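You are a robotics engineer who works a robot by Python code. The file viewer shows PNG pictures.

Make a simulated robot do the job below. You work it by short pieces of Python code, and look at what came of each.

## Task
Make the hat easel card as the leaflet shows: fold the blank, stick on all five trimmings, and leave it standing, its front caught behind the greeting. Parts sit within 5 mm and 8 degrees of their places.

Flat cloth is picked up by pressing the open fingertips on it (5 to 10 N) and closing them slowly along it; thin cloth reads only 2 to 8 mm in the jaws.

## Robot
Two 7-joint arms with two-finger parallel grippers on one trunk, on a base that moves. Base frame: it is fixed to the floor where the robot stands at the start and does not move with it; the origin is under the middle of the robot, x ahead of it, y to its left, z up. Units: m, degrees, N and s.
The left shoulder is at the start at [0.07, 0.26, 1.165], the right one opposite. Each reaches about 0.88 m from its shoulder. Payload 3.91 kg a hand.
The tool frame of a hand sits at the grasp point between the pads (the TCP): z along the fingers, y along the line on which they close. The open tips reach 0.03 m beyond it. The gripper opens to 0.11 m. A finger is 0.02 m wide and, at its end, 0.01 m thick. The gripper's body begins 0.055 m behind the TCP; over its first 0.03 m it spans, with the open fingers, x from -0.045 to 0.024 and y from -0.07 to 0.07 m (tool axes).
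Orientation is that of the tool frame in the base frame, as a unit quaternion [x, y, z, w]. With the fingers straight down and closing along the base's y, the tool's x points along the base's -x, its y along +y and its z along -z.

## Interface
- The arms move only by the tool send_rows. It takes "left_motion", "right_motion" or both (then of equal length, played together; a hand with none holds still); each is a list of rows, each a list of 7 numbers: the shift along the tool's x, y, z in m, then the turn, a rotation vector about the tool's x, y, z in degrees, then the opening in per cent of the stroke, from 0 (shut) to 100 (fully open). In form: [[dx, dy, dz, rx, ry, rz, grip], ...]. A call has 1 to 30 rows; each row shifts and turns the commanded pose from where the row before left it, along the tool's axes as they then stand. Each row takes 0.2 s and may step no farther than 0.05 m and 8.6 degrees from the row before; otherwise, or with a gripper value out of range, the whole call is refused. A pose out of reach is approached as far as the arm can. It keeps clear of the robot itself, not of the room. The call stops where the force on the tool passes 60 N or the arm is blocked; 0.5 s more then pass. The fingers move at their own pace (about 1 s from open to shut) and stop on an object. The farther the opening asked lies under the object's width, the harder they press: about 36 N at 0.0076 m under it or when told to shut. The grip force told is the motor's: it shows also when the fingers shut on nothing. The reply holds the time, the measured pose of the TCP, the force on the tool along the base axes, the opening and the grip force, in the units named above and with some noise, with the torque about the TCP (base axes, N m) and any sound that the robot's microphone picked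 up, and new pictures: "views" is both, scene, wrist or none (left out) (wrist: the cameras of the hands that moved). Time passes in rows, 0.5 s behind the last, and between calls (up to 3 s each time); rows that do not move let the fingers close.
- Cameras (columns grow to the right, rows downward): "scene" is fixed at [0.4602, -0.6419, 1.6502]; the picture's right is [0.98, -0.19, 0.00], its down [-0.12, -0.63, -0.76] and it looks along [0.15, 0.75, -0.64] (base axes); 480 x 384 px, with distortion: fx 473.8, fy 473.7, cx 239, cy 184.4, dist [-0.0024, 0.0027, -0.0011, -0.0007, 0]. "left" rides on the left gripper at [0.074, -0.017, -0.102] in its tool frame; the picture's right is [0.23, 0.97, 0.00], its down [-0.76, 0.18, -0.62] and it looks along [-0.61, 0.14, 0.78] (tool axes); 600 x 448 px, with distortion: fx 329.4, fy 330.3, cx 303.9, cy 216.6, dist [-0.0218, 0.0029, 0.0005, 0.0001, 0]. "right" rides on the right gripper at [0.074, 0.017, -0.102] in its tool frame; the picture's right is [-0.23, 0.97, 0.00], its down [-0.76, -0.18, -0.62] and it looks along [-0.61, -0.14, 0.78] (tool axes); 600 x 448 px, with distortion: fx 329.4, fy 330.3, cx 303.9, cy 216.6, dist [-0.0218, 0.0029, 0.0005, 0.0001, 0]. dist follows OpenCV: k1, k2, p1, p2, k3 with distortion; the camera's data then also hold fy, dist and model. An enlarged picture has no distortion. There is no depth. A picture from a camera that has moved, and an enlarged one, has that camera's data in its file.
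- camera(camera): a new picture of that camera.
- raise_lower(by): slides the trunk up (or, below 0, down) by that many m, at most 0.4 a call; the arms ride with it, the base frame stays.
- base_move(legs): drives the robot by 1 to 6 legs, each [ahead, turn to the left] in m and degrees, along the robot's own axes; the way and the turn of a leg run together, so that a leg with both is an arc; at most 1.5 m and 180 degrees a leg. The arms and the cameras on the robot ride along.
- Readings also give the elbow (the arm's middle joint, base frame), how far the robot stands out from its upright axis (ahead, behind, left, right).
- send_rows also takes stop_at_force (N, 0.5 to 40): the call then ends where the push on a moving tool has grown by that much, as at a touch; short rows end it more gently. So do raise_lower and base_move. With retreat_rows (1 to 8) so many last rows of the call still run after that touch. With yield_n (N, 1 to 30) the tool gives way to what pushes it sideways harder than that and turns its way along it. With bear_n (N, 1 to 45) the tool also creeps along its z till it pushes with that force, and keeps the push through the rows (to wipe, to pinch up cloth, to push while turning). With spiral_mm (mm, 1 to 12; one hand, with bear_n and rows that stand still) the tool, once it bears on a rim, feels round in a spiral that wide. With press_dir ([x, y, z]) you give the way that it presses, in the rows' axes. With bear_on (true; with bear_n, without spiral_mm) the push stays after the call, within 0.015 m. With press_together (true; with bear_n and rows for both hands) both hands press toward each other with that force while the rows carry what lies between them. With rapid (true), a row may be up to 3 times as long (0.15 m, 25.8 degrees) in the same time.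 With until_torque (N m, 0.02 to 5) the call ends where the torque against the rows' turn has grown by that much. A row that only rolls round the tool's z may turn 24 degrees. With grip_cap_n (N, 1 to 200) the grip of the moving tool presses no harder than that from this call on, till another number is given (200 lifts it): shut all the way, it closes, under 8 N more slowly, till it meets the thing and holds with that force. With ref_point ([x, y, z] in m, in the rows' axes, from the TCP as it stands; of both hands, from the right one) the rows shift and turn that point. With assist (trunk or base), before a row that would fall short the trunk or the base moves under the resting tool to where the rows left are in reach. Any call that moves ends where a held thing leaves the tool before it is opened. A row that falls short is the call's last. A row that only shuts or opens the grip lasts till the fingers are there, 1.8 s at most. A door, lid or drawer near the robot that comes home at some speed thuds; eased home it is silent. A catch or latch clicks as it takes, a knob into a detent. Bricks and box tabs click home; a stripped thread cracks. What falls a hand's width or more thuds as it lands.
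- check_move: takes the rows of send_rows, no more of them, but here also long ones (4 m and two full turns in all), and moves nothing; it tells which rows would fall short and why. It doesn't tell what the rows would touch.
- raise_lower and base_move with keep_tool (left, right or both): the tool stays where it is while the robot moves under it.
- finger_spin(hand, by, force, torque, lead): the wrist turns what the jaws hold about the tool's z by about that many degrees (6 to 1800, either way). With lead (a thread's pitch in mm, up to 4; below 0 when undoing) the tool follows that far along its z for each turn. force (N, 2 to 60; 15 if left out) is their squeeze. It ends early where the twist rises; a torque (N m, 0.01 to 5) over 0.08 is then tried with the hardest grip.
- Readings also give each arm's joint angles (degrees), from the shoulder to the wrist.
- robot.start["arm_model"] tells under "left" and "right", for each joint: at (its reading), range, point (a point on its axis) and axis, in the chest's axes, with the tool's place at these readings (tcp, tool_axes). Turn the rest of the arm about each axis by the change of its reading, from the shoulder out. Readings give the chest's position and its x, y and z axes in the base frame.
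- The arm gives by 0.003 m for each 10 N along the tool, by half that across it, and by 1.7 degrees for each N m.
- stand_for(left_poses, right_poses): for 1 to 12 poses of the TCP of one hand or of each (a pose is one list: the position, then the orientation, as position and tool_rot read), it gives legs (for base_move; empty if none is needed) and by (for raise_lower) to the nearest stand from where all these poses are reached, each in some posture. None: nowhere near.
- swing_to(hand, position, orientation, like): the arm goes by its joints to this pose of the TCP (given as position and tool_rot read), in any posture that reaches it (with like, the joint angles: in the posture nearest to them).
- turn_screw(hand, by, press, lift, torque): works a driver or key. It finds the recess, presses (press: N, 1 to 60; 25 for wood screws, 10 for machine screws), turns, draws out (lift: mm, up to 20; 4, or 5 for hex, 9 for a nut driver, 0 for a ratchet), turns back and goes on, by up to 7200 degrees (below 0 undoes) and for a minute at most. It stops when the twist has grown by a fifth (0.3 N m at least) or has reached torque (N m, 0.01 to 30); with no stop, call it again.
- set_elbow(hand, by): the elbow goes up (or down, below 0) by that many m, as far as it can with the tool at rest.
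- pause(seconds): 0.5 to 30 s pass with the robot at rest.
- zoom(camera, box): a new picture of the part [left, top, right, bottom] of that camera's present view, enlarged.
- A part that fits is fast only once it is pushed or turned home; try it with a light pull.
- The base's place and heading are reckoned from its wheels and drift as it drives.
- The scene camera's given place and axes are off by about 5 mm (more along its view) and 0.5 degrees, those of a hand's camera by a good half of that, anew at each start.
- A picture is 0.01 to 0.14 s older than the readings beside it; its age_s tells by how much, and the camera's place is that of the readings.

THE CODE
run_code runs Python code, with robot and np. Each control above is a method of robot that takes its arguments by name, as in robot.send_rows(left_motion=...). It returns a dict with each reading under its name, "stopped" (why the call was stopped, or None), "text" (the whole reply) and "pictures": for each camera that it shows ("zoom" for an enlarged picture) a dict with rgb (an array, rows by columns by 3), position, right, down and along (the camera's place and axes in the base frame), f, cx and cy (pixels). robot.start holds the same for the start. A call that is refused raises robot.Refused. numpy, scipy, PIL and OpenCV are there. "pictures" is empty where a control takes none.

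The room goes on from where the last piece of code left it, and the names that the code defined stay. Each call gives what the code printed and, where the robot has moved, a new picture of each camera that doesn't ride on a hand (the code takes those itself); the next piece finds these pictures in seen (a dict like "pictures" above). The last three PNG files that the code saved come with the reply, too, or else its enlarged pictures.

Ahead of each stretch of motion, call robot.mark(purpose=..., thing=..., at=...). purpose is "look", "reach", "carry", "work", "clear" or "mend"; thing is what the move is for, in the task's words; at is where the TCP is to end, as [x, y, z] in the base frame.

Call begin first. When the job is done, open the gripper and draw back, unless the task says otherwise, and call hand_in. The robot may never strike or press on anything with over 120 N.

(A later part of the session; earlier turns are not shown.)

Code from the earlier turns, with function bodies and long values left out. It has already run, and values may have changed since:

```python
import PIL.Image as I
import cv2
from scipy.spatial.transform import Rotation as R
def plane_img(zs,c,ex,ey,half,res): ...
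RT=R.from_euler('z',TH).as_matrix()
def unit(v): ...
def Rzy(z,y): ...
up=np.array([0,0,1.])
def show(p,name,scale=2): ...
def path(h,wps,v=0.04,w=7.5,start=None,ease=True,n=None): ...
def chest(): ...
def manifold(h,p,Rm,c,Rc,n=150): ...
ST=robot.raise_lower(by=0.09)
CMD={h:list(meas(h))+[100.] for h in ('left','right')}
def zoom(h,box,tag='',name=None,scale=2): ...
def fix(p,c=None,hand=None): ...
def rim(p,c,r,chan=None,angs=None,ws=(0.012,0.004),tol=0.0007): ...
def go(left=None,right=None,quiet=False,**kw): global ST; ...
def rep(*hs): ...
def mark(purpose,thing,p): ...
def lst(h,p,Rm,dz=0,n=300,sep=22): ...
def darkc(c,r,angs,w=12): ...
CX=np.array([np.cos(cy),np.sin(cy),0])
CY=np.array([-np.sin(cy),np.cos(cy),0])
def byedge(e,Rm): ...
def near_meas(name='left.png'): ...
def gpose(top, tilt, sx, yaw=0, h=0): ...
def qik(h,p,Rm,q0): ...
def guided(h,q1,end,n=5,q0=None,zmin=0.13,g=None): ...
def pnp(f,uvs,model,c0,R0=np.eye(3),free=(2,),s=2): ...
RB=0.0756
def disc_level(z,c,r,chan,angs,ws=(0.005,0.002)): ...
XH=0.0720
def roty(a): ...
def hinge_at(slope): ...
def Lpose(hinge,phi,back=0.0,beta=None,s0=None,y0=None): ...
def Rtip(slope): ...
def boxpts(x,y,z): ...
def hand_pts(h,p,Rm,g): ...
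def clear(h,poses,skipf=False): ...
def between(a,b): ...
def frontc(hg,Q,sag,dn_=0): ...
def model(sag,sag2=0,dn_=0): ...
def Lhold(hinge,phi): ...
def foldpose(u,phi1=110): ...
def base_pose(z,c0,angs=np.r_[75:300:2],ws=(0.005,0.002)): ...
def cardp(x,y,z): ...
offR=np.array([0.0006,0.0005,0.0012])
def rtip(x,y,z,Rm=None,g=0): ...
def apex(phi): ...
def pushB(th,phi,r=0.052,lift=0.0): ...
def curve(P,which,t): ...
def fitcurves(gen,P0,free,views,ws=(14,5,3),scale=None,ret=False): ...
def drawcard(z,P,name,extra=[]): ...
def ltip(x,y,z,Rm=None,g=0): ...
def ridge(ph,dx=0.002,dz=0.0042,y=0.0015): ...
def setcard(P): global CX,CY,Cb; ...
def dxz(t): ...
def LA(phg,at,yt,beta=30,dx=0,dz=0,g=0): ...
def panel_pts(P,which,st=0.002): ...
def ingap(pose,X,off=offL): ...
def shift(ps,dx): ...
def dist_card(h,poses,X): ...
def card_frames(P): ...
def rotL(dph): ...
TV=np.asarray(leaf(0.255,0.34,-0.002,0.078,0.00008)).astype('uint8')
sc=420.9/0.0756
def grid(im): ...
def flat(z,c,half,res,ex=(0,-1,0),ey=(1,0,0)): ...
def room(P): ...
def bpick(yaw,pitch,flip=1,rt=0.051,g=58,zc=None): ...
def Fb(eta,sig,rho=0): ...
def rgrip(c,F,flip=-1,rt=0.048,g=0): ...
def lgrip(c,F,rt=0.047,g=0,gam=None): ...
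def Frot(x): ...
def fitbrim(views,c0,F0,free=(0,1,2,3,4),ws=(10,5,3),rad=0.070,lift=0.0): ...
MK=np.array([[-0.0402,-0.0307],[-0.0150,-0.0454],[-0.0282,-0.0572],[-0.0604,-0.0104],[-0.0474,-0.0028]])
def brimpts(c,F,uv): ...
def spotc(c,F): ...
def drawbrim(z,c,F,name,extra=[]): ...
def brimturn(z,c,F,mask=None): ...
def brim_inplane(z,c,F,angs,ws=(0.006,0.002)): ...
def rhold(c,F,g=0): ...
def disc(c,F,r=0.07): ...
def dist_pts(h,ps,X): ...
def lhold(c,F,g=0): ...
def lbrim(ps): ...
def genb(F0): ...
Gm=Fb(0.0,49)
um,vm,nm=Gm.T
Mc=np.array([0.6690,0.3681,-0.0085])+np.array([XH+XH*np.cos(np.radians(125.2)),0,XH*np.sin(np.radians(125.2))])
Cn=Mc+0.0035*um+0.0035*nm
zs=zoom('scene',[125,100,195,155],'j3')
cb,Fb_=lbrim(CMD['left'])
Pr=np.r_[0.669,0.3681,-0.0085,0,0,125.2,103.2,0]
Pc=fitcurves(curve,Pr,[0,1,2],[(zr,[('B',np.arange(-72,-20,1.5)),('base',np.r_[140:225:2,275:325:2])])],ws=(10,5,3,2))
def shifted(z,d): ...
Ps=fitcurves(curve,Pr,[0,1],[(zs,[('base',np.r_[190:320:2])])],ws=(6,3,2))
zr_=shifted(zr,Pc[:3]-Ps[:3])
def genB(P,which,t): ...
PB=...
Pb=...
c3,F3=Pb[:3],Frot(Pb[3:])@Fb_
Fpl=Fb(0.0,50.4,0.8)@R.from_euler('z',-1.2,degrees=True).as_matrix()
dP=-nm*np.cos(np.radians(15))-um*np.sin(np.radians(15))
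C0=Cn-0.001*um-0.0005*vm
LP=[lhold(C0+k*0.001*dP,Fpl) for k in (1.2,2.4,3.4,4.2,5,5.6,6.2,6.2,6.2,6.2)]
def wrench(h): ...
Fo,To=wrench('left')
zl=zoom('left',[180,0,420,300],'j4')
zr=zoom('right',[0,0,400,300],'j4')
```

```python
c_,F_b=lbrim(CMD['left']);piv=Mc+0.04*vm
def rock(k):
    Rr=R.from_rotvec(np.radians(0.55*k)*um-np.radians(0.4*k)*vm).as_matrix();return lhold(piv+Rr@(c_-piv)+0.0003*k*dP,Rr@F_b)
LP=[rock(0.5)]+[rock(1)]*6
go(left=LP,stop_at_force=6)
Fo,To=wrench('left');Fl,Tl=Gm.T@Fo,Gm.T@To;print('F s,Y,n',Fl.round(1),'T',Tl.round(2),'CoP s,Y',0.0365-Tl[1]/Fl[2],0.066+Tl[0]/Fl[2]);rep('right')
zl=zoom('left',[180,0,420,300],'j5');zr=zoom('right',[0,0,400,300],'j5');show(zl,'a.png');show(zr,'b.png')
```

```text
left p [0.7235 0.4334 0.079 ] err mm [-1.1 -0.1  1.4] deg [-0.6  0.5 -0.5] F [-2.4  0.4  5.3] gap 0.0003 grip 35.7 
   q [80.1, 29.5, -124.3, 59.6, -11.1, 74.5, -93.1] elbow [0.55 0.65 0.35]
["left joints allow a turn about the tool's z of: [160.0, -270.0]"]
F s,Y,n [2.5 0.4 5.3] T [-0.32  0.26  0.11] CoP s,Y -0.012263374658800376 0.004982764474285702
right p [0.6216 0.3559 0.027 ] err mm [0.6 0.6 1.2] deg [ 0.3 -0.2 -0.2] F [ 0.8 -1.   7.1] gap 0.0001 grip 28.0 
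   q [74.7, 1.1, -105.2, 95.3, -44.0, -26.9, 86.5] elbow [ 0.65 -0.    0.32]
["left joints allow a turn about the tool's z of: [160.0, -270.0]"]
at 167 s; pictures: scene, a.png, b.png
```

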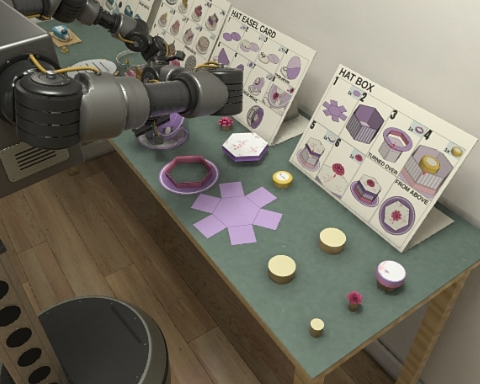

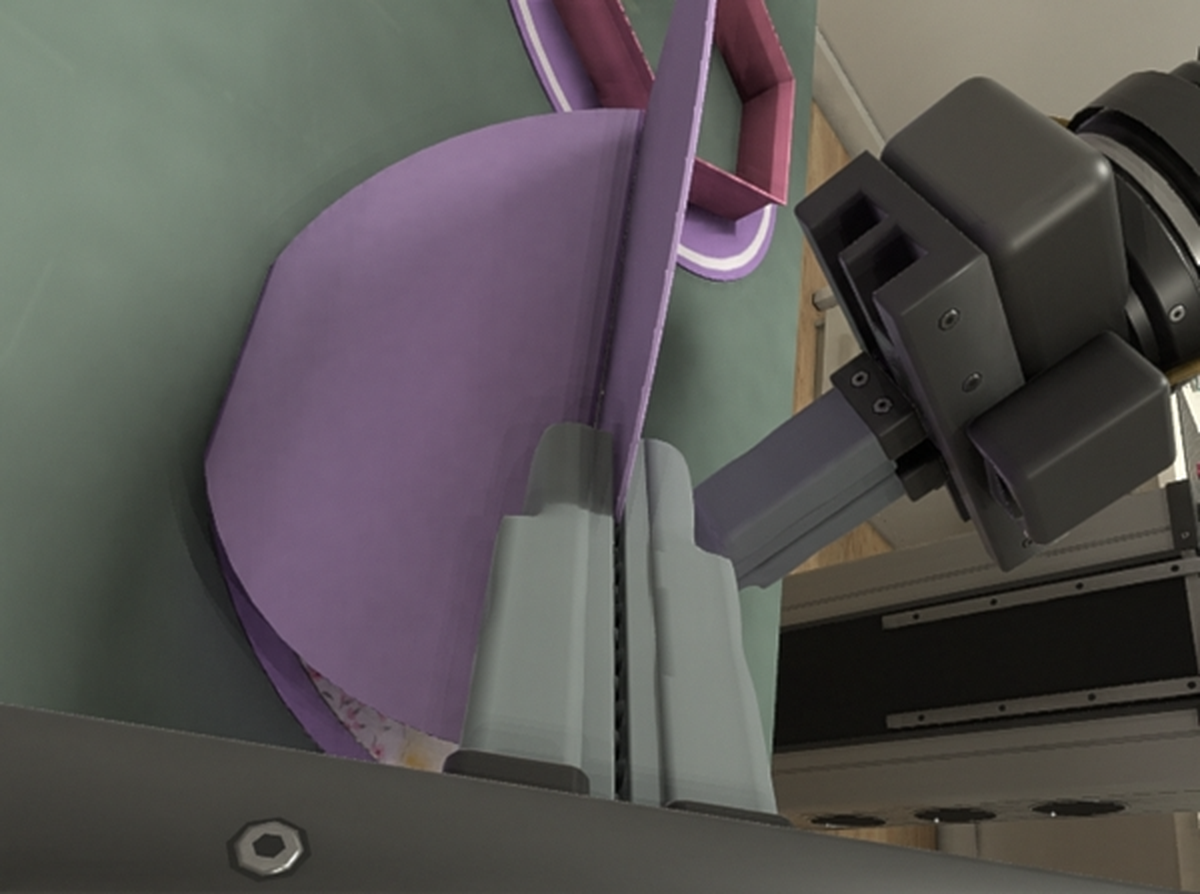

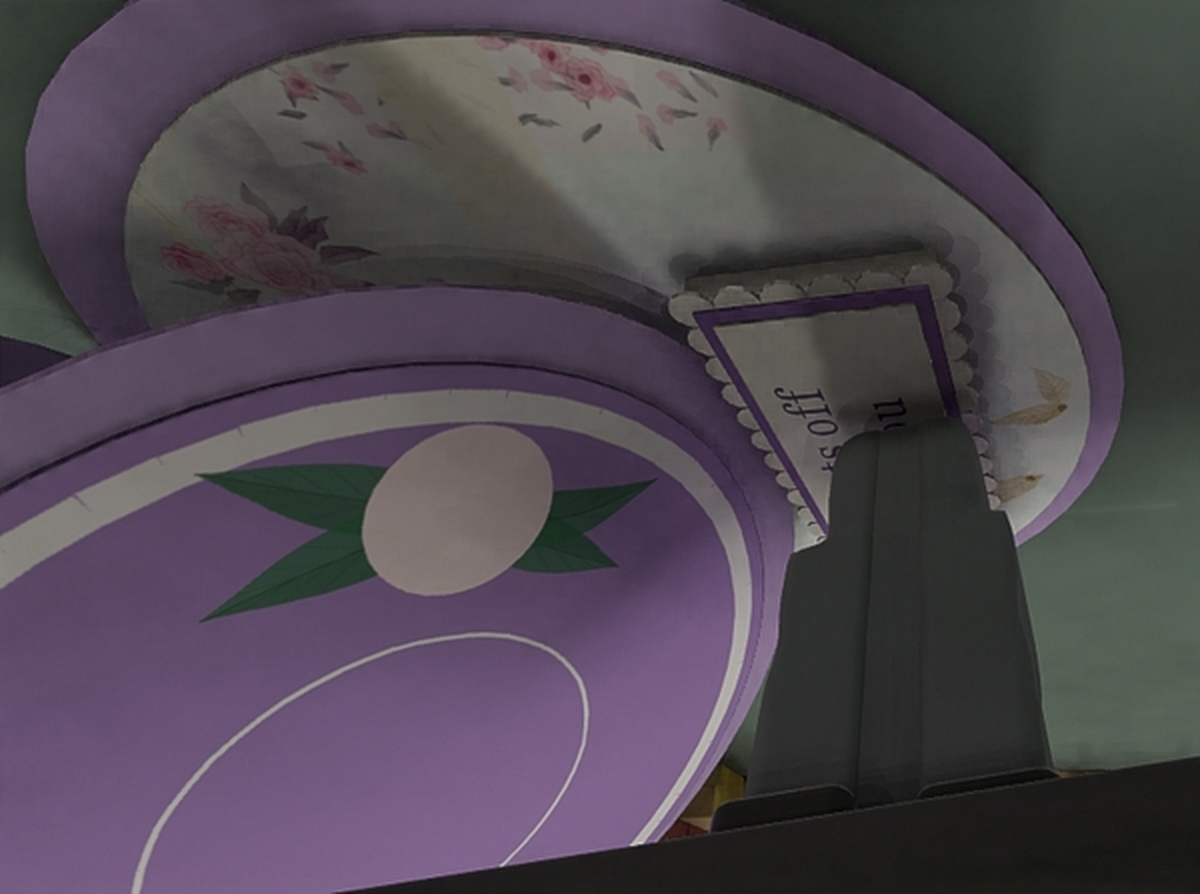

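```python
cb,Fb_=lbrim(CMD['left'])
c2,F2,rv,e=pnp(fix(zr),[(199,624),(194,474),(657,479),(619,567)],np.c_[MK[1:],np.zeros(4)],cb,Fb_,free=());print(e)
Pb=fitcurves(genb(F2),np.r_[c2,0,0,0],range(6),[(zr,[(0.06285,np.r_[140:222:2,245:280:2]),(0.0669,np.r_[140:280:2]),(0.0315,np.r_[140:265:3]),('spot',np.r_[-130:-70:6,-20:115:6,160:200:6])])],ws=(7,3,2))
c3,F3=Pb[:3],Frot(Pb[3:])@F2;print(np.degrees(R.from_matrix(Gm.T@F3).as_rotvec()).round(1))
def genB2(P,which,t):
    t=np.radians(np.asarray(t,float))[:,None];return c3+P[0]*F3[:,0]+P[1]*F3[:,1]+P[2]*F3[:,2]+RB*(-np.cos(t)*F3[:,0]+np.sin(t)*F3[:,1])
for dn_ in (-0.0010,-0.0018):
    PB=fitcurves(genB2,np.r_[-0.001,-0.001,dn_],[0,1],[(zr,[(0,np.r_[-72:-20:1.5,12:25:2])])],ws=(9,3,2))
drawbrim(zr,c3,F3,'b.png',[genB2(PB,0,np.arange(-90,91,2))])
I.fromarray(grid(np.asarray(plane_img([fix(zr)],c3,-F3[:,1],F3[:,0],(0.08,0.08),0.0002)))).save('a.png')
```

```text
3.19
fit [ 0.6985  0.367   0.0564 -1.7802  0.7996 -0.1965] n 189 median px 0.21, inliers 0.99
[ 0.1 -1.   0. ]
fit [-0.0032  0.0002 -0.001 ] n 42 median px 0.23, inliers 0.98
fit [-0.0033  0.0008 -0.0018] n 42 median px 0.21, inliers 0.98
at 167 s; pictures: b.png, a.png
```

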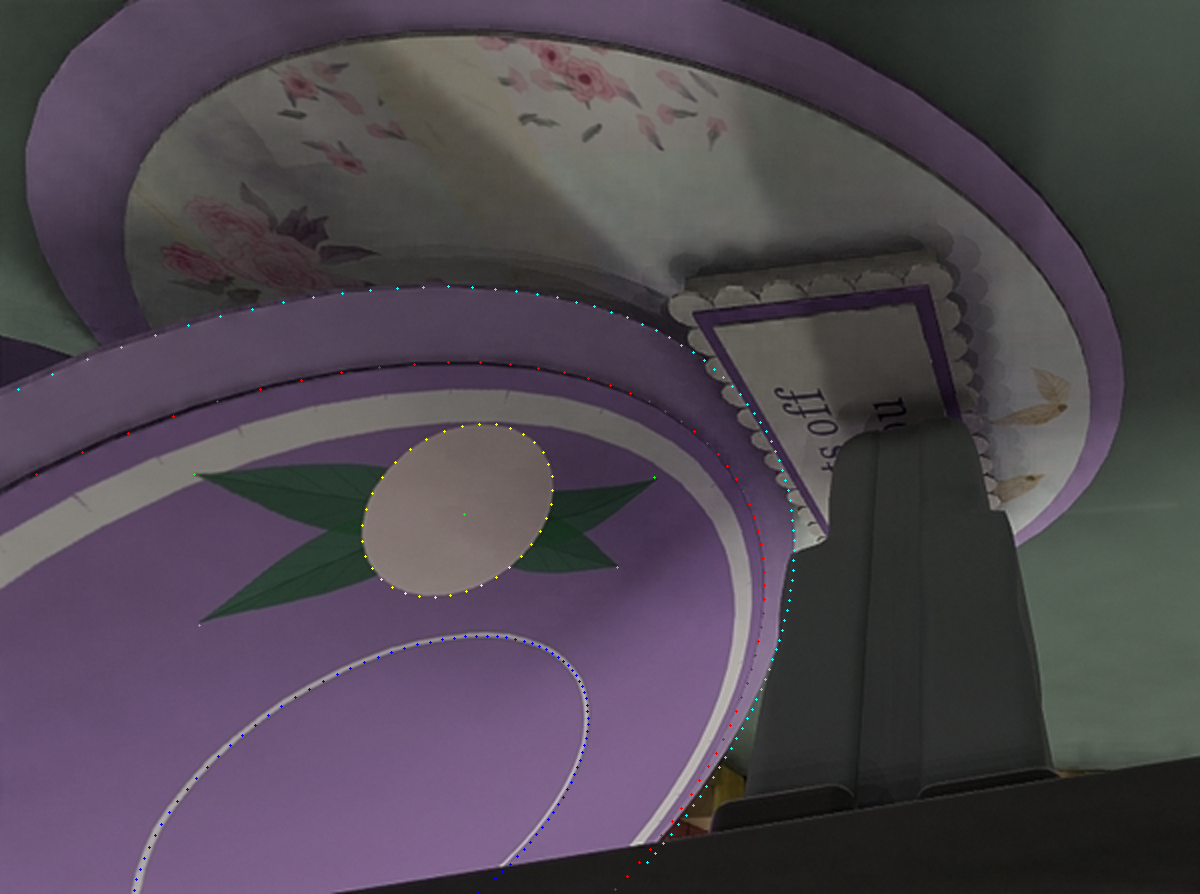

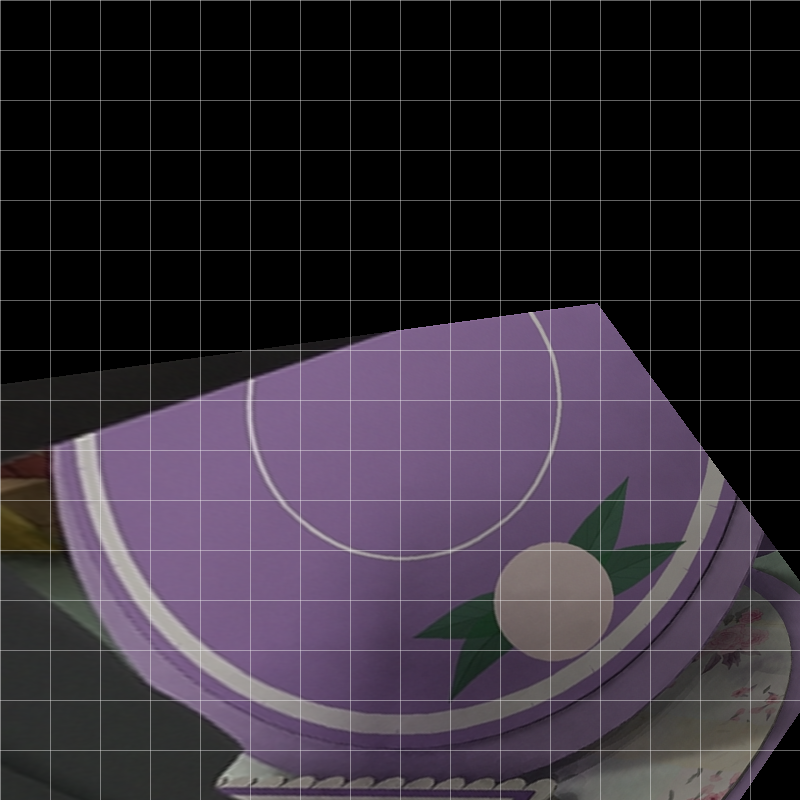

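```python
zs=zoom('scene',[150,105,192,145],'j6');zr2=zoom('right',[180,110,300,290],'j6');zr3=zoom('right',[0,80,160,220],'j6')
def same(z,ref):
    q=dict(z)
    return q
VB=[(zr,[(0.06285,np.r_[125:222:2,245:280:2]),(0.0669,np.r_[125:280:2]),(0.0315,np.r_[100:275:3]),('spot',np.r_[-130:-70:6,-20:115:6,160:200:6])])]
best=[]
for r0 in ([0,0,0],[1,0,0],[0,1,0],[1,1,0],[-1,1,0]):
    Pb=fitcurves(genb(F3),np.r_[c3,r0],range(6),VB,ws=(5,3,2,2))
    print('   ',np.degrees(R.from_matrix(Gm.T@Frot(Pb[3:])@F3).as_rotvec()).round(1))
show(zs,'a.png');drawbrim(zr2,c3,F3,'b.png');drawbrim(zr3,c3,F3,'c.png')
print(zr['position'],zr2['position'],zr3['position'])
```

```text
fit [ 0.6985  0.3669  0.0564 -0.0666  0.026  -0.0686] n 222 median px 0.20, inliers 0.99
    [-0. -1.  0.]
fit [ 0.6986  0.3672  0.0562 -0.0363  0.0178  0.0141] n 222 median px 0.21, inliers 0.98
    [ 0.1 -1.   0.1]
fit [ 0.6986  0.367   0.0563 -0.0529  0.0192 -0.042 ] n 222 median px 0.19, inliers 0.99
    [-0. -1.  0.]
fit [ 0.6986  0.3671  0.0562 -0.0412  0.0112  0.0073] n 222 median px 0.20, inliers 0.98
    [ 0.  -1.   0.1]
fit [ 0.6985  0.367   0.0563 -0.0562  0.0122 -0.0485] n 222 median px 0.20, inliers 1.00
    [-0. -1.  0.]
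[0.4537 0.4575 0.9085] [0.4537 0.4575 0.9085] [0.4537 0.4575 0.9085]
at 167 s; pictures: a.png, b.png, c.png
```

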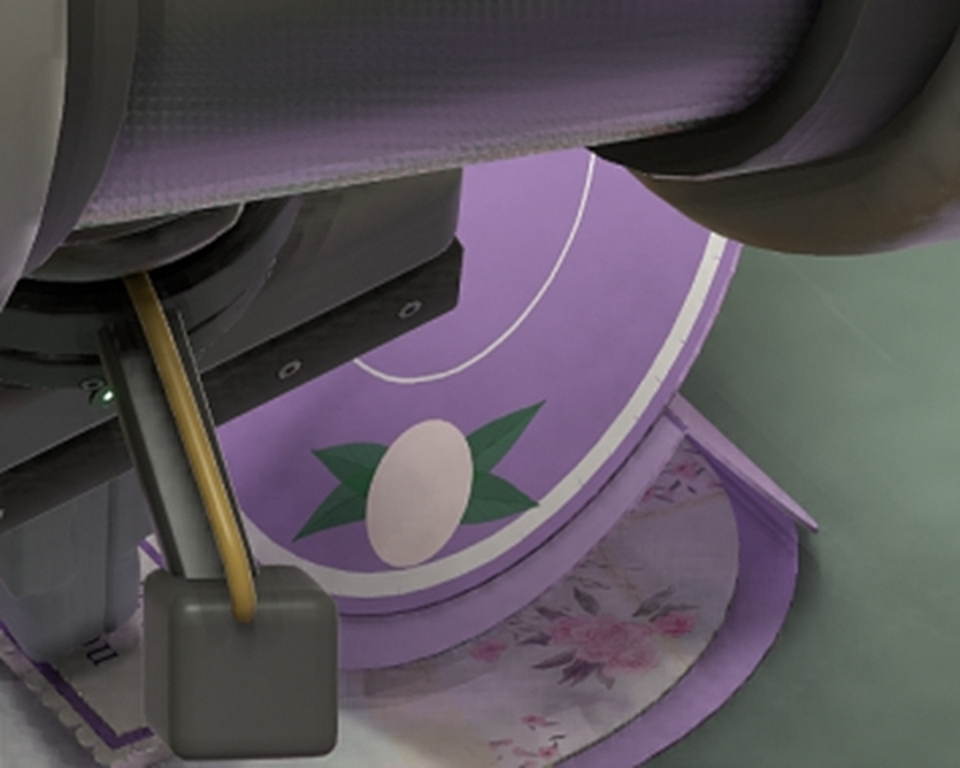

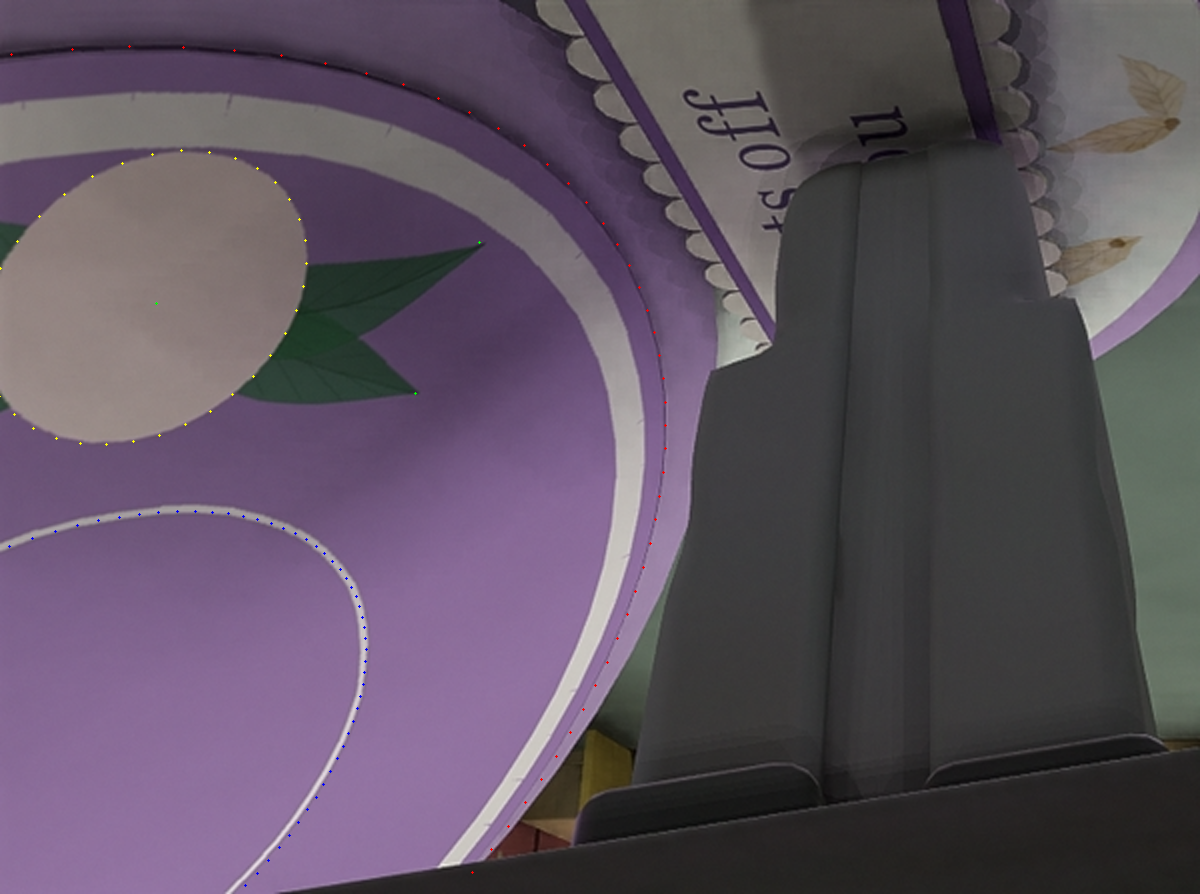

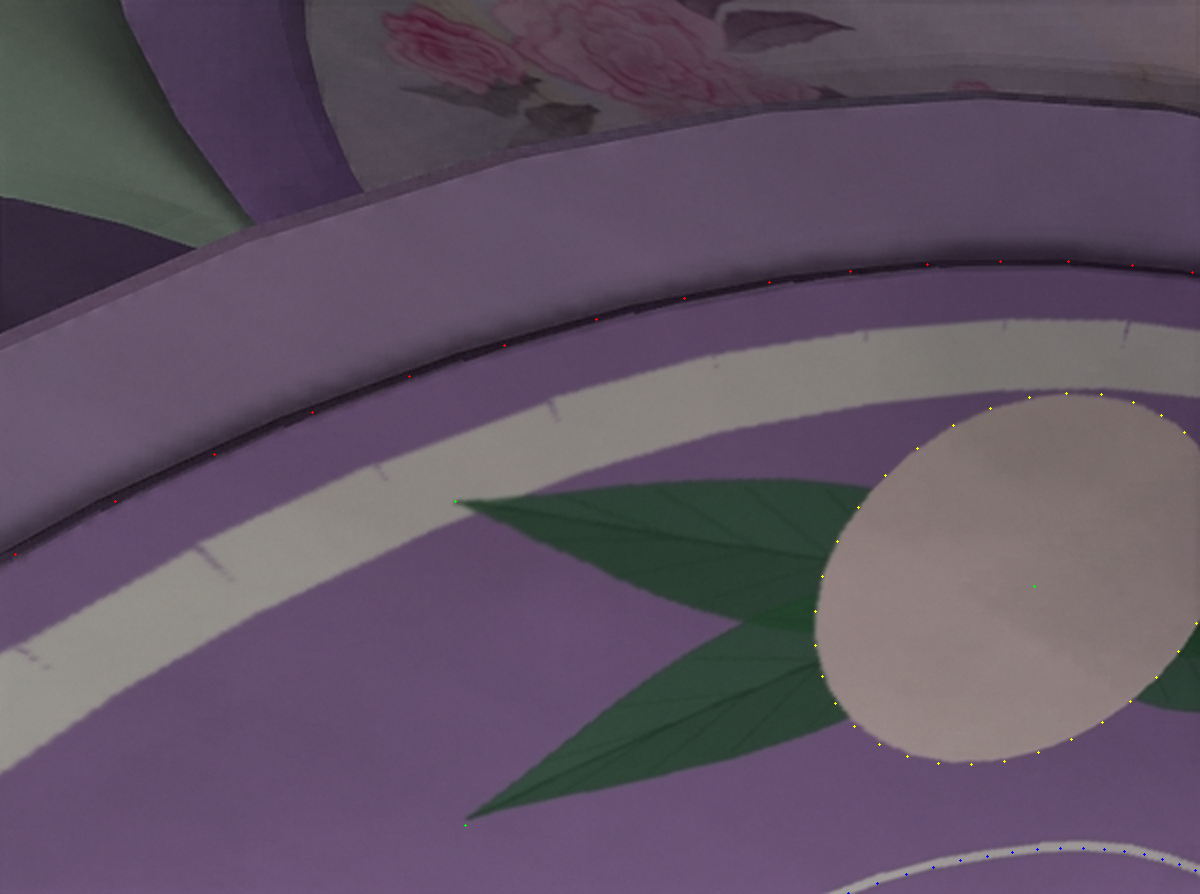

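```python
F4=Fb(0,50)
c4,_,rv,e=pnp(fix(zs),[(546,400),(541,507),(294,539),(311,449)],np.c_[MK[1:],np.zeros(4)],c3-[0,0,0.002],F4,free=());print(c4,e)
Pb=fitcurves(genb(F4),np.r_[c4,0,0,0],[0,2,3,4,5],[(zs,[(0.06285,np.r_[208:222:2,250:295:2]),(0.0669,np.r_[208:295:2]),(0.0315,np.r_[220:310:3]),('spot',np.r_[-130:-70:6,-20:115:6,160:200:6])])],ws=(4,3,2))
c4,F4=Pb[:3],Frot(Pb[3:])@F4
imA=grid(np.asarray(plane_img([fix(zs)],c4,-F4[:,1],F4[:,0],(0.08,0.08),0.0002)))
imB=grid(np.asarray(plane_img([fix(zs)],c4-0.001*F4[:,2],-F4[:,1],F4[:,0],(0.08,0.08),0.0002)))
for im in (imA,imB):
    cv2.circle(im,(400,400),350,(255,0,0),1);cv2.circle(im,(400,400),378,(0,255,255),1)
I.fromarray(np.hstack([imA[300:,400:],imB[300:,400:]])).resize((1600,1000),I.LANCZOS).save('a.png')
```

```text
[0.6932 0.3548 0.0624] 1.59
fit [ 0.6926  0.3548  0.0625 -0.3085  0.5975  1.0151] n 140 median px 0.19, inliers 1.00
at 167 s; pictures: a.png
```

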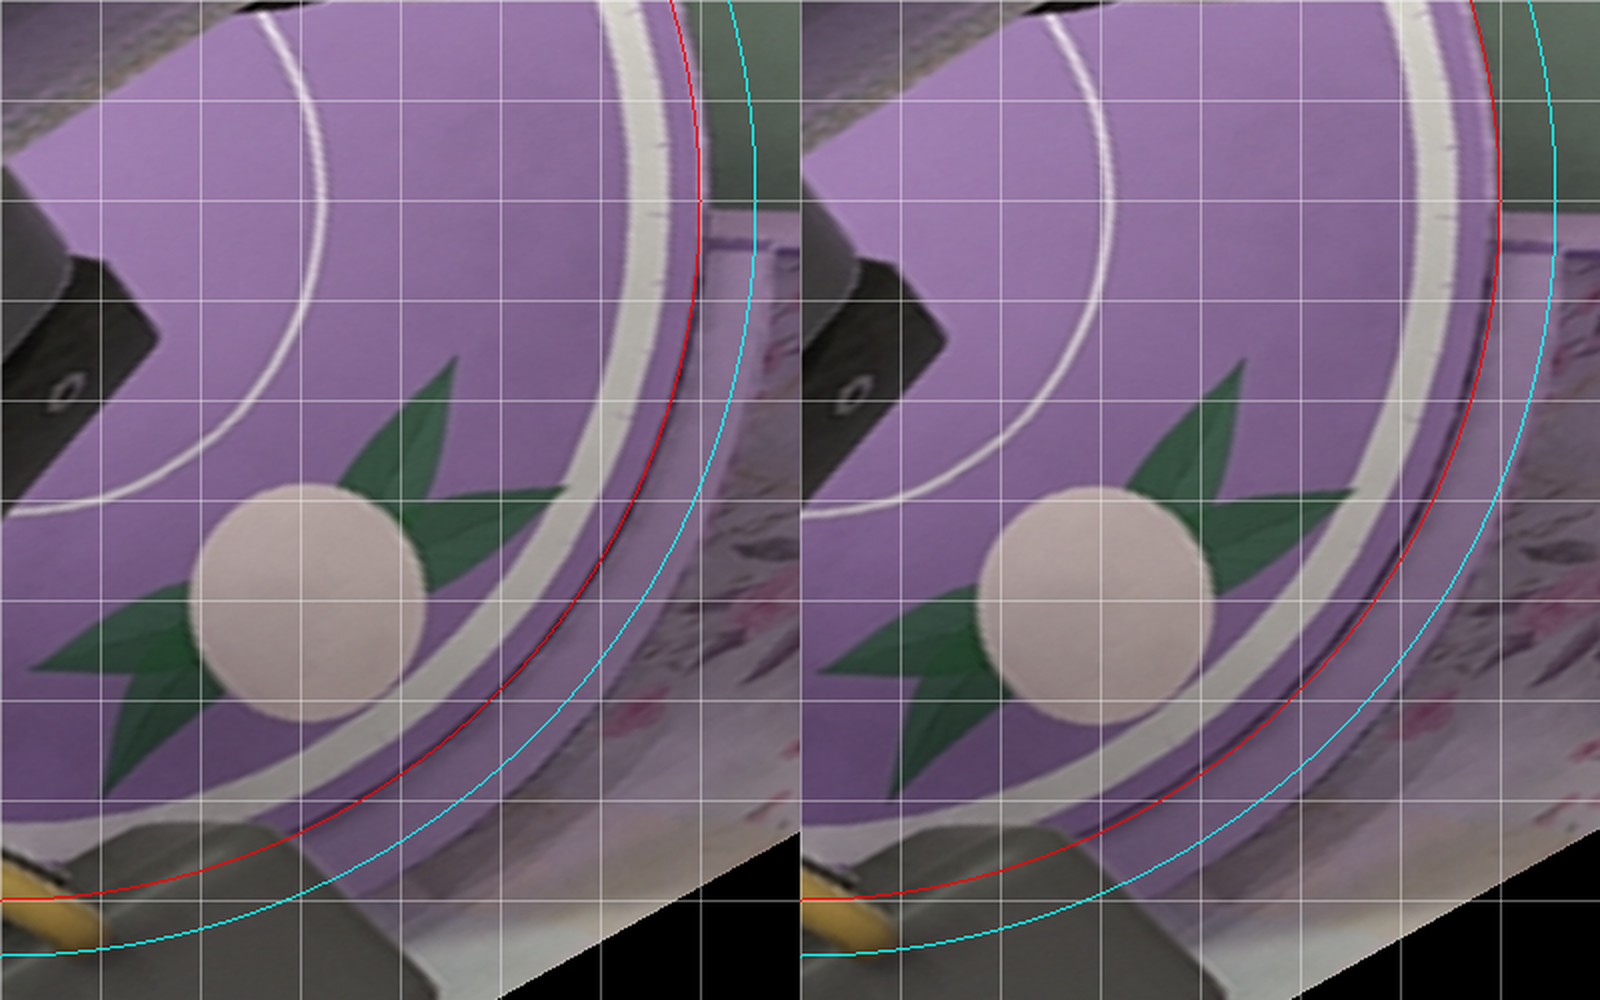

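```python
p,Rm,_=CMD['left']
pu=p+0.0011*unit(np.array([-0.5,0.05,0.86]));Ru=R.from_rotvec(np.radians([-0.45,0.33,-0.33])).as_matrix()@Rm
LP=path('left',[(pu,Ru,0)],n=2)+[(pu,Ru,0)]*2
mark('clear','brim',pu-0.045*Ru[:,2])
go(left=LP)
Fo,To=wrench('left');print('F s,Y,n',(Gm.T@Fo).round(1),'T',(Gm.T@To).round(2))
```

```text
left p [0.7237 0.4333 0.079 ] err mm [-0.4 -0.2  0.4] deg [-0.2  0.3 -0.3] F [-2.2 -1.6  2.6] gap 0.0003 grip 35.4 
   q [80.0, 29.4, -124.3, 59.3, -11.1, 75.0, -93.1] elbow [0.55 0.65 0.35]
["left joints allow a turn about the tool's z of: [160.0, -270.0]"]
F s,Y,n [ 0.5 -1.6  3.4] T [-0.13  0.17  0.03]
at 168 s; pictures: scene
```

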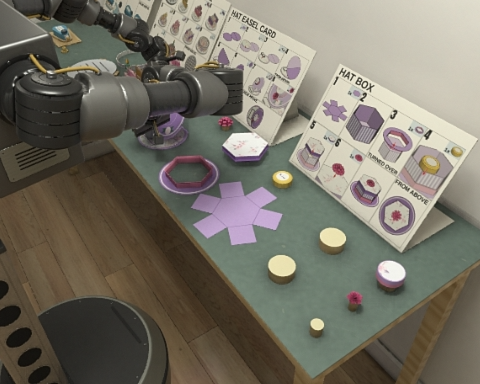

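```python
p,Rm,_=CMD['left']
pu=p+0.0008*nm;Ru=R.from_rotvec(np.radians([-0.15,0.22,-0.12])).as_matrix()@Rm
LP=[(pu,Ru,0),(pu,Ru,0),(pu,Ru,10),(pu,Ru,10),(pu,Ru,10)];LP+=path('left',[(pu-0.042*Ru[:,2],Ru,10)],start=LP[-1],n=4)
go(left=LP)
zl=zoom('left',[180,0,420,300],'k1');zr_old=zr;zr=zoom('right',[0,0,400,300],'k1');show(zl,'a.png');drawbrim(zr,c3,F3,'b.png')
```

```text
left p [0.7371 0.4697 0.0944] err mm [ 0.9 -0.5 -0.6] deg [-0.  -0.1 -0.2] F [-0.1  0.7 -0.2] gap 0.011 grip 0.1 
   q [81.1, 29.8, -126.2, 53.3, -10.5, 81.9, -93.3] elbow [0.55 0.66 0.35]
["left joints allow a turn about the tool's z of: [150.0, -250.0]"]
at 170 s; pictures: scene, a.png, b.png
```

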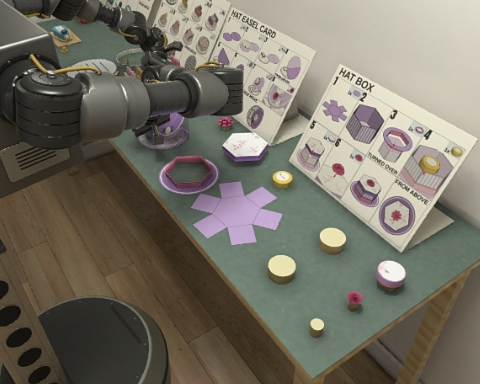

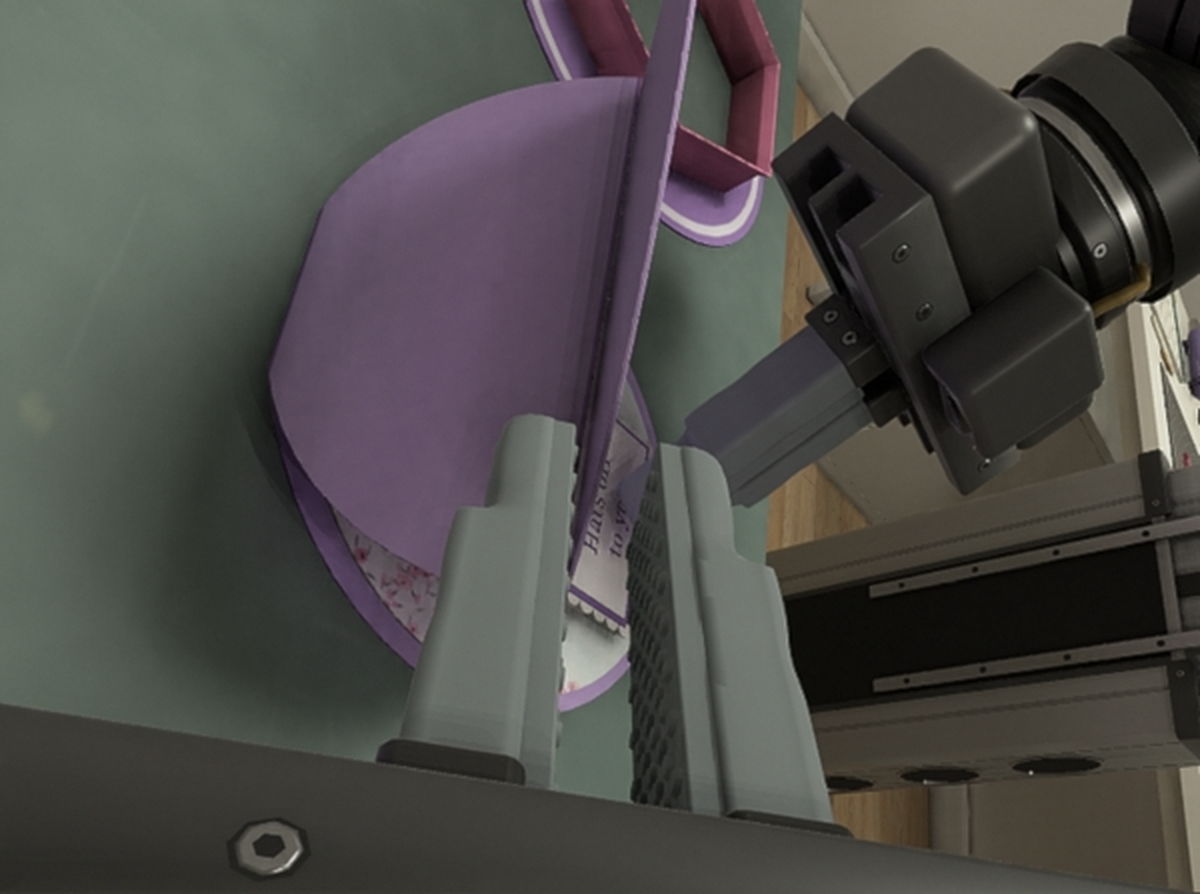

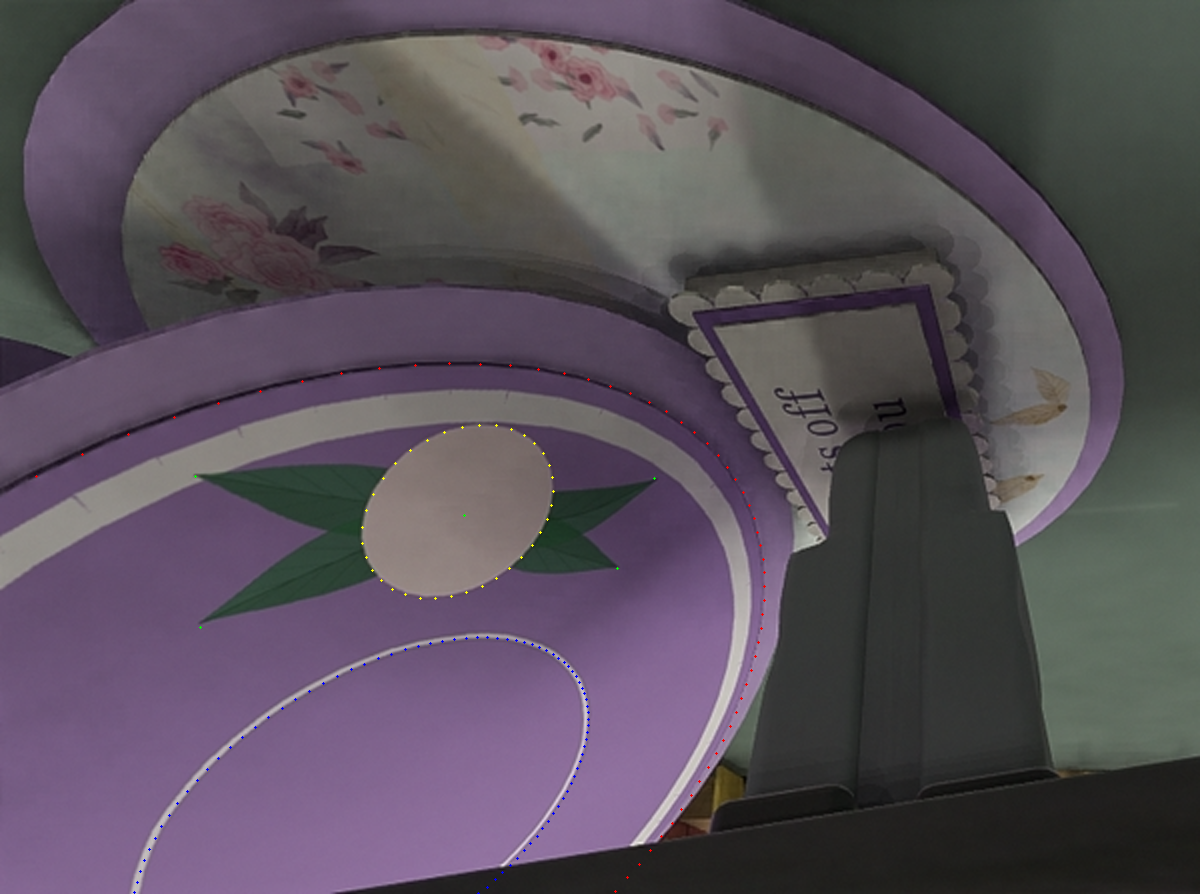

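```python
zc=zoom('scene',[368,254,414,296],'crown');zro=zoom('scene',[340,284,370,314],'rose')
f=fix(zc)
def genC(P,which,t):
    t=np.radians(np.asarray(t,float))[:,None];e=np.c_[np.cos(t),np.sin(t),0*t]
    return np.r_[P[:2],P[2]]+P[3]*e if which=='top' else np.r_[P[:2],P[2]-P[4]]+P[3]*e
show(zc,'c.png')
for zt in (0.0387,):
    u,q,e=rim(zc,[0.80,-0.42,zt],0.028,np.array([1,1,1.]),np.r_[-150:110:4],ws=(0.006,0.003));print(q,e)
CR=np.r_[q[:2],0.0387]
A_=flat(zc,CR,0.04,0.0001)
mx=(608.5+(-(np.arange(800)-399.5)*0.0001)[:,None]*0.66*sc+np.zeros((800,800))).astype('float32');my=(502.5+((np.arange(800)-399.5)*0.0001)[None,:]*sc+np.zeros((800,800))).astype('float32')
B_=cv2.remap(TV,mx,my,cv2.INTER_CUBIC)
I.fromarray(np.hstack([grid(A_),grid(B_)])).save('a.png')
```

```text
[ 0.7998 -0.4223  0.0276] 0.15352128135303136
at 170 s; pictures: c.png, a.png
```

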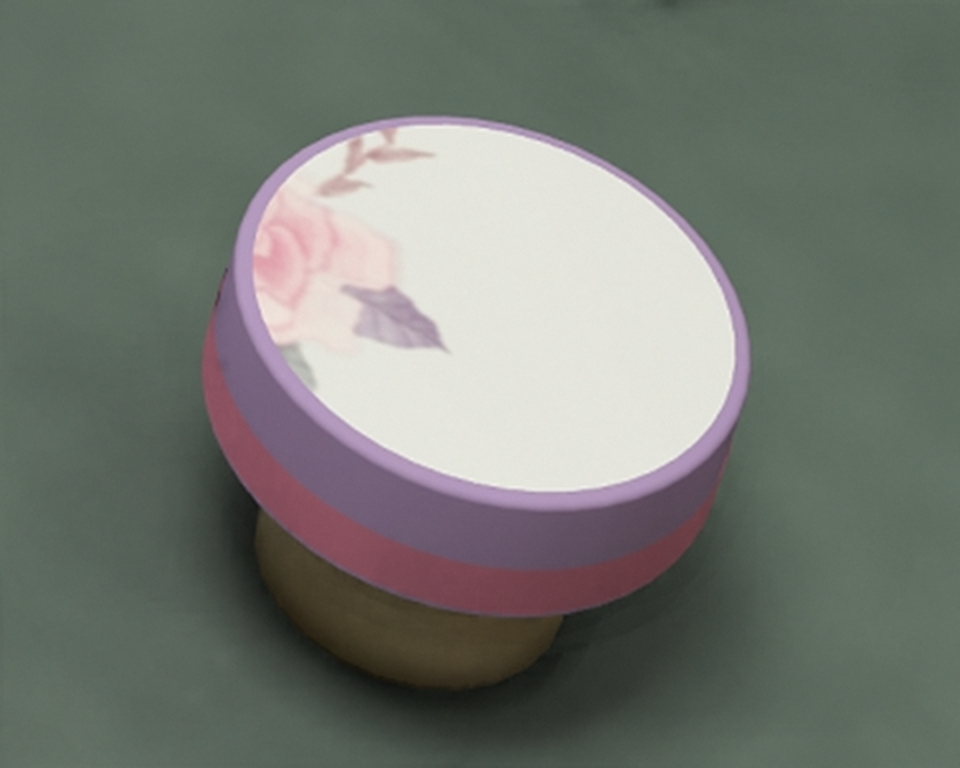

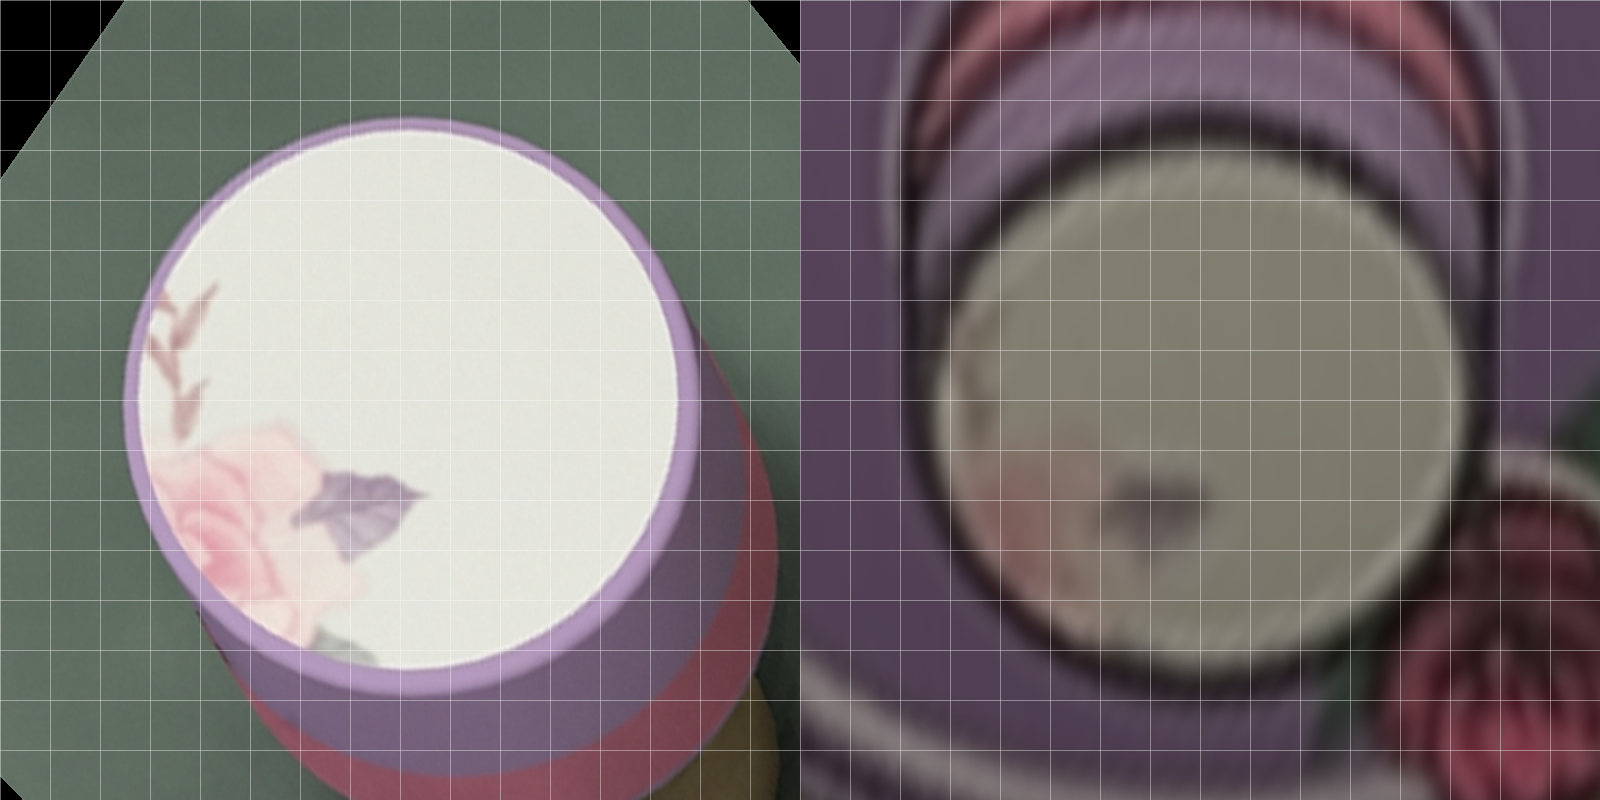

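```python
CR=np.array([0.7998,-0.4231,0.0387])
def cgrip(cbot,F,tau,ht=0.0068,g=0,dy=0.002):
    """cbot: centre of the part's underside; F: its axes u,v,n"""
    u,v,n=F.T;t=np.radians(tau);z=-n*np.cos(t)+v*np.sin(t);tip=np.array(cbot)+ht*n+dy*v;return tip-0.03*z-offR,Rzy(z,-u),g
Cbr=Mc+0.002*um+0.002*nm;Fbr=Fb(0,50)
RL25=Rzy(-CY*np.cos(np.radians(28))-up*np.sin(np.radians(28)),-CX)
Cb=np.array([0.6685,0.3675,-0.0079]);CX=np.array([1.,0,0]);CY=np.array([0,1.,0])
LG=ltip(-0.041,0.0,0.0068+0.0095,RL25)
print('left hold',clear('left',[LG]),dist_pts('left',LG,disc(Cbr,Fbr)));lst('left',LG[0],LG[1])
for tau in (10,18,26):
    a=cgrip(CR-[0,0,0.0197],np.eye(3),tau,g=66);b=cgrip(Cbr,Fbr,tau,g=53)
    print('tau',tau,'pick',clear('right',[a]));lst('right',a[0],a[1]);print('  place',clear('right',[b]),between(LG,b),dist_pts('right',b,disc(Cbr,Fbr)));lst('right',b[0],b[1])
```

```text
left hold {'f-table': (7, 0), 'h-table': (28, 0)} {'f': 14, 'h': 7, 'c': 66, 'w': 90}
     [  77   43 -130   95    3   31 -128] score 16 elbow [0.49 0.72 0.34]
     [  64   47 -104   94  -19   30 -138] score 16 elbow [0.45 0.74 0.3 ]
     [  50   47  -78   93  -40   27 -148] score 16 elbow [0.42 0.73 0.25]
     [  39   43  -56   90  -57   22 -155] score 16 elbow [0.4  0.71 0.2 ]
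     [  30   34  -33   86  -77   12 -163] score 7 elbow [0.39 0.67 0.16]
tau 10 pick {'f-crown': (6, 0)}
     [ 53  41  38  23 -46 -95 -89] score 20 elbow [ 0.56 -0.3   0.28]
     [  52   34   27   35   32 -101 -157] score 14 elbow [ 0.58 -0.25  0.26]
     [  48   35   41   39  -21 -102 -113] score 13 elbow [ 0.56 -0.27  0.24]
     [  48   33   34   41    7 -103 -135] score 12 elbow [ 0.56 -0.26  0.24]
     [  80   43 -146   17  -49   63    6] score 1 elbow [ 0.6  -0.28  0.35]
  place {} 12 {'f': 5, 'h': 86, 'c': 112, 'w': 165}
     [ 51  -4 -91  95   2 -94   3] score 19 elbow [0.58 0.02 0.19]
     [ 49  -4 -84  94 -21 -94  19] score 19 elbow [0.57 0.03 0.18]
     [ 52  -5 -98  94  26 -94 -14] score 18 elbow [0.58 0.03 0.19]
     [ 48  -6 -77  92 -44 -95  35] score 17 elbow [0.56 0.04 0.18]
     [  54   -7 -104   92   48  -95  -30] score 16 elbow [0.58 0.04 0.2 ]
tau 18 pick {'f-table': (30, 0), 'f-crown': (6, 0)}
     [  58   38   34   20   16  -97 -146] score 18 elbow [ 0.58 -0.28  0.3 ]
     [  56   40   40   21  -14  -98 -120] score 17 elbow [ 0.57 -0.29  0.29]
  place {} 15 {'f': 3, 'h': 80, 'c': 103, 'w': 155}
     [ 51   1 -92  99   0 -86   6] score 24 elbow [ 0.59 -0.    0.19]
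     [ 52   0 -87  99 -22 -86  24] score 23 elbow [ 0.59 -0.    0.19]
     [ 51   0 -96  99  26 -86 -15] score 23 elbow [ 0.58 -0.    0.18]
     [ 54  -2 -84  97 -45 -85  44] score 21 elbow [0.59 0.01 0.2 ]
     [ 49  -2 -99  97  49 -85 -36] score 21 elbow [0.57 0.01 0.17]
tau 26 pick {'f-table': (28, 0), 'f-crown': (6, 0)}
  place {} 16 {'f': 2, 'h': 72, 'c': 93, 'w': 146}
     [ 52   5 -94 102   5 -76   3] score 28 elbow [ 0.59 -0.03  0.19]
     [ 58   4 -96 102 -14 -76  25] score 27 elbow [ 0.61 -0.03  0.22]
     [ 46   4 -91 102  24 -75 -20] score 27 elbow [ 0.57 -0.03  0.16]
     [ 64   2 -99 101 -31 -75  48] score 25 elbow [ 0.63 -0.01  0.25]
     [ 38   2 -86 101  40 -73 -43] score 23 elbow [ 0.53 -0.02  0.13]
at 170 s; pictures: none, as the robot has not moved
```

```python
def cgrip2(cbot,F,alpha,tau,flip=1,ht=0.0068,g=0,dy=0.002):
    u,v,n=F.T;t,a=np.radians([tau,alpha]);d=u*np.cos(a)+v*np.sin(a);z=-n*np.cos(t)+d*np.sin(t);y=np.cross(n,d)*flip
    tip=np.array(cbot)+ht*n+dy*d*np.sign(tau);return tip-0.03*z-offR,Rzy(z,y),g
def best(h,ps,dz=0,n=120,k=2):
    c,Rc=chest();q,m,tab,body,E=manifold(h,np.array(ps[0]),ps[1],c+[0,0,dz],Rc,n)
    if len(q)==0: return '-'
    s=np.minimum(m,np.minimum((tab-0.07)*400,(body-0.06)*400));out=[]
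    for i in np.argsort(-s):
        if s[i]>0 and all(np.abs(q[i]-q[j]).max()>70 for j in out) and len(out)<k: out.append(i)
    return ' '.join('%d%s'%(s[i],q[i].round().astype(int).tolist()) for i in out)
import time;t0=time.time()
for al,tau in [(90,0),(90,8),(60,12),(60,22),(45,20),(30,15),(30,25),(0,12),(0,22)]:
    a=cgrip2(CR-[0,0,0.0197],np.eye(3),al,tau);b=cgrip2(Cbr,Fbr,al,tau)
    print(al,tau,'pick',best('right',a),'\n      place',best('right',b))
print(time.time()-t0,[j['range'] for j in robot.start['arm_model']['right']['joints']] if 'joints' in robot.start['arm_model']['right'] else robot.start['arm_model']['right'].keys())
```

```text
90 0 pick 21[50, 40, 32, 31, -62, -93, -71] 19[84, 47, -126, 28, -65, 32, -4] 
      place 12[50, -9, -89, 88, 1, -103, 3] 6[42, -17, -64, 79, -71, -108, 50]
90 8 pick 21[53, 41, 36, 24, -51, -94, -84] 13[50, 33, 25, 38, 32, -102, -156] 
      place 18[50, -5, -90, 94, 0, -96, 4] 9[45, -12, -68, 86, -74, -99, 56]
60 12 pick 23[82, 51, -123, 26, -59, 43, 24] 23[50, 42, 43, 26, -60, -91, -49] 
      place 18[56, -5, -99, 95, -5, -95, 48] 8[51, -11, -79, 86, -76, -97, 99]
60 22 pick 22[80, 53, -124, 25, -50, 55, 28] 20[57, 36, 40, 26, 49, -95, -152] 
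      place 19[66, -4, -113, 98, -6, -88, 65] 11[19, -12, -73, 92, 69, -49, -61]
45 20 pick 31[83, 62, -115, 43, -50, 35, 45] 20[55, 33, 40, 34, 63, -94, -149] 
      place 16[64, -7, -112, 95, -12, -94, 83] 8[66, -15, -135, 88, 69, -96, 25]
30 15 pick 31[84, 63, -112, 50, -53, 23, 61] 17[44, 33, 58, 46, -61, -98, -24] 
      place 14[59, -8, -105, 91, -13, -99, 91] 6[65, -17, -132, 84, 68, -103, 37]
30 25 pick 38[80, 70, -109, 57, -41, 24, 64] 17[43, 32, 70, 48, -64, -97, -29] 
      place 11[65, -11, -116, 91, -25, -99, 114] 6[16, -16, -75, 83, 74, -32, -33]
0 12 pick 31[87, 64, -116, 57, -53, 13, 97] 17[43, 28, 26, 54, 61, -97, -91] 
      place 10[57, -11, -105, 86, 0, -104, 107] 4[46, -17, -77, 76, -75, -111, 156]
0 22 pick 37[75, 73, -96, 69, -47, 2, 94] 21[41, 23, 39, 64, 62, -94, -100] 
      place 8[61, -15, -114, 83, -7, -107, 122]
1.5456526279449463 dict_keys(['at', 'range', 'point', 'axis', 'slides', 'tcp', 'tool_axes'])
at 170 s; pictures: none, as the robot has not moved
```

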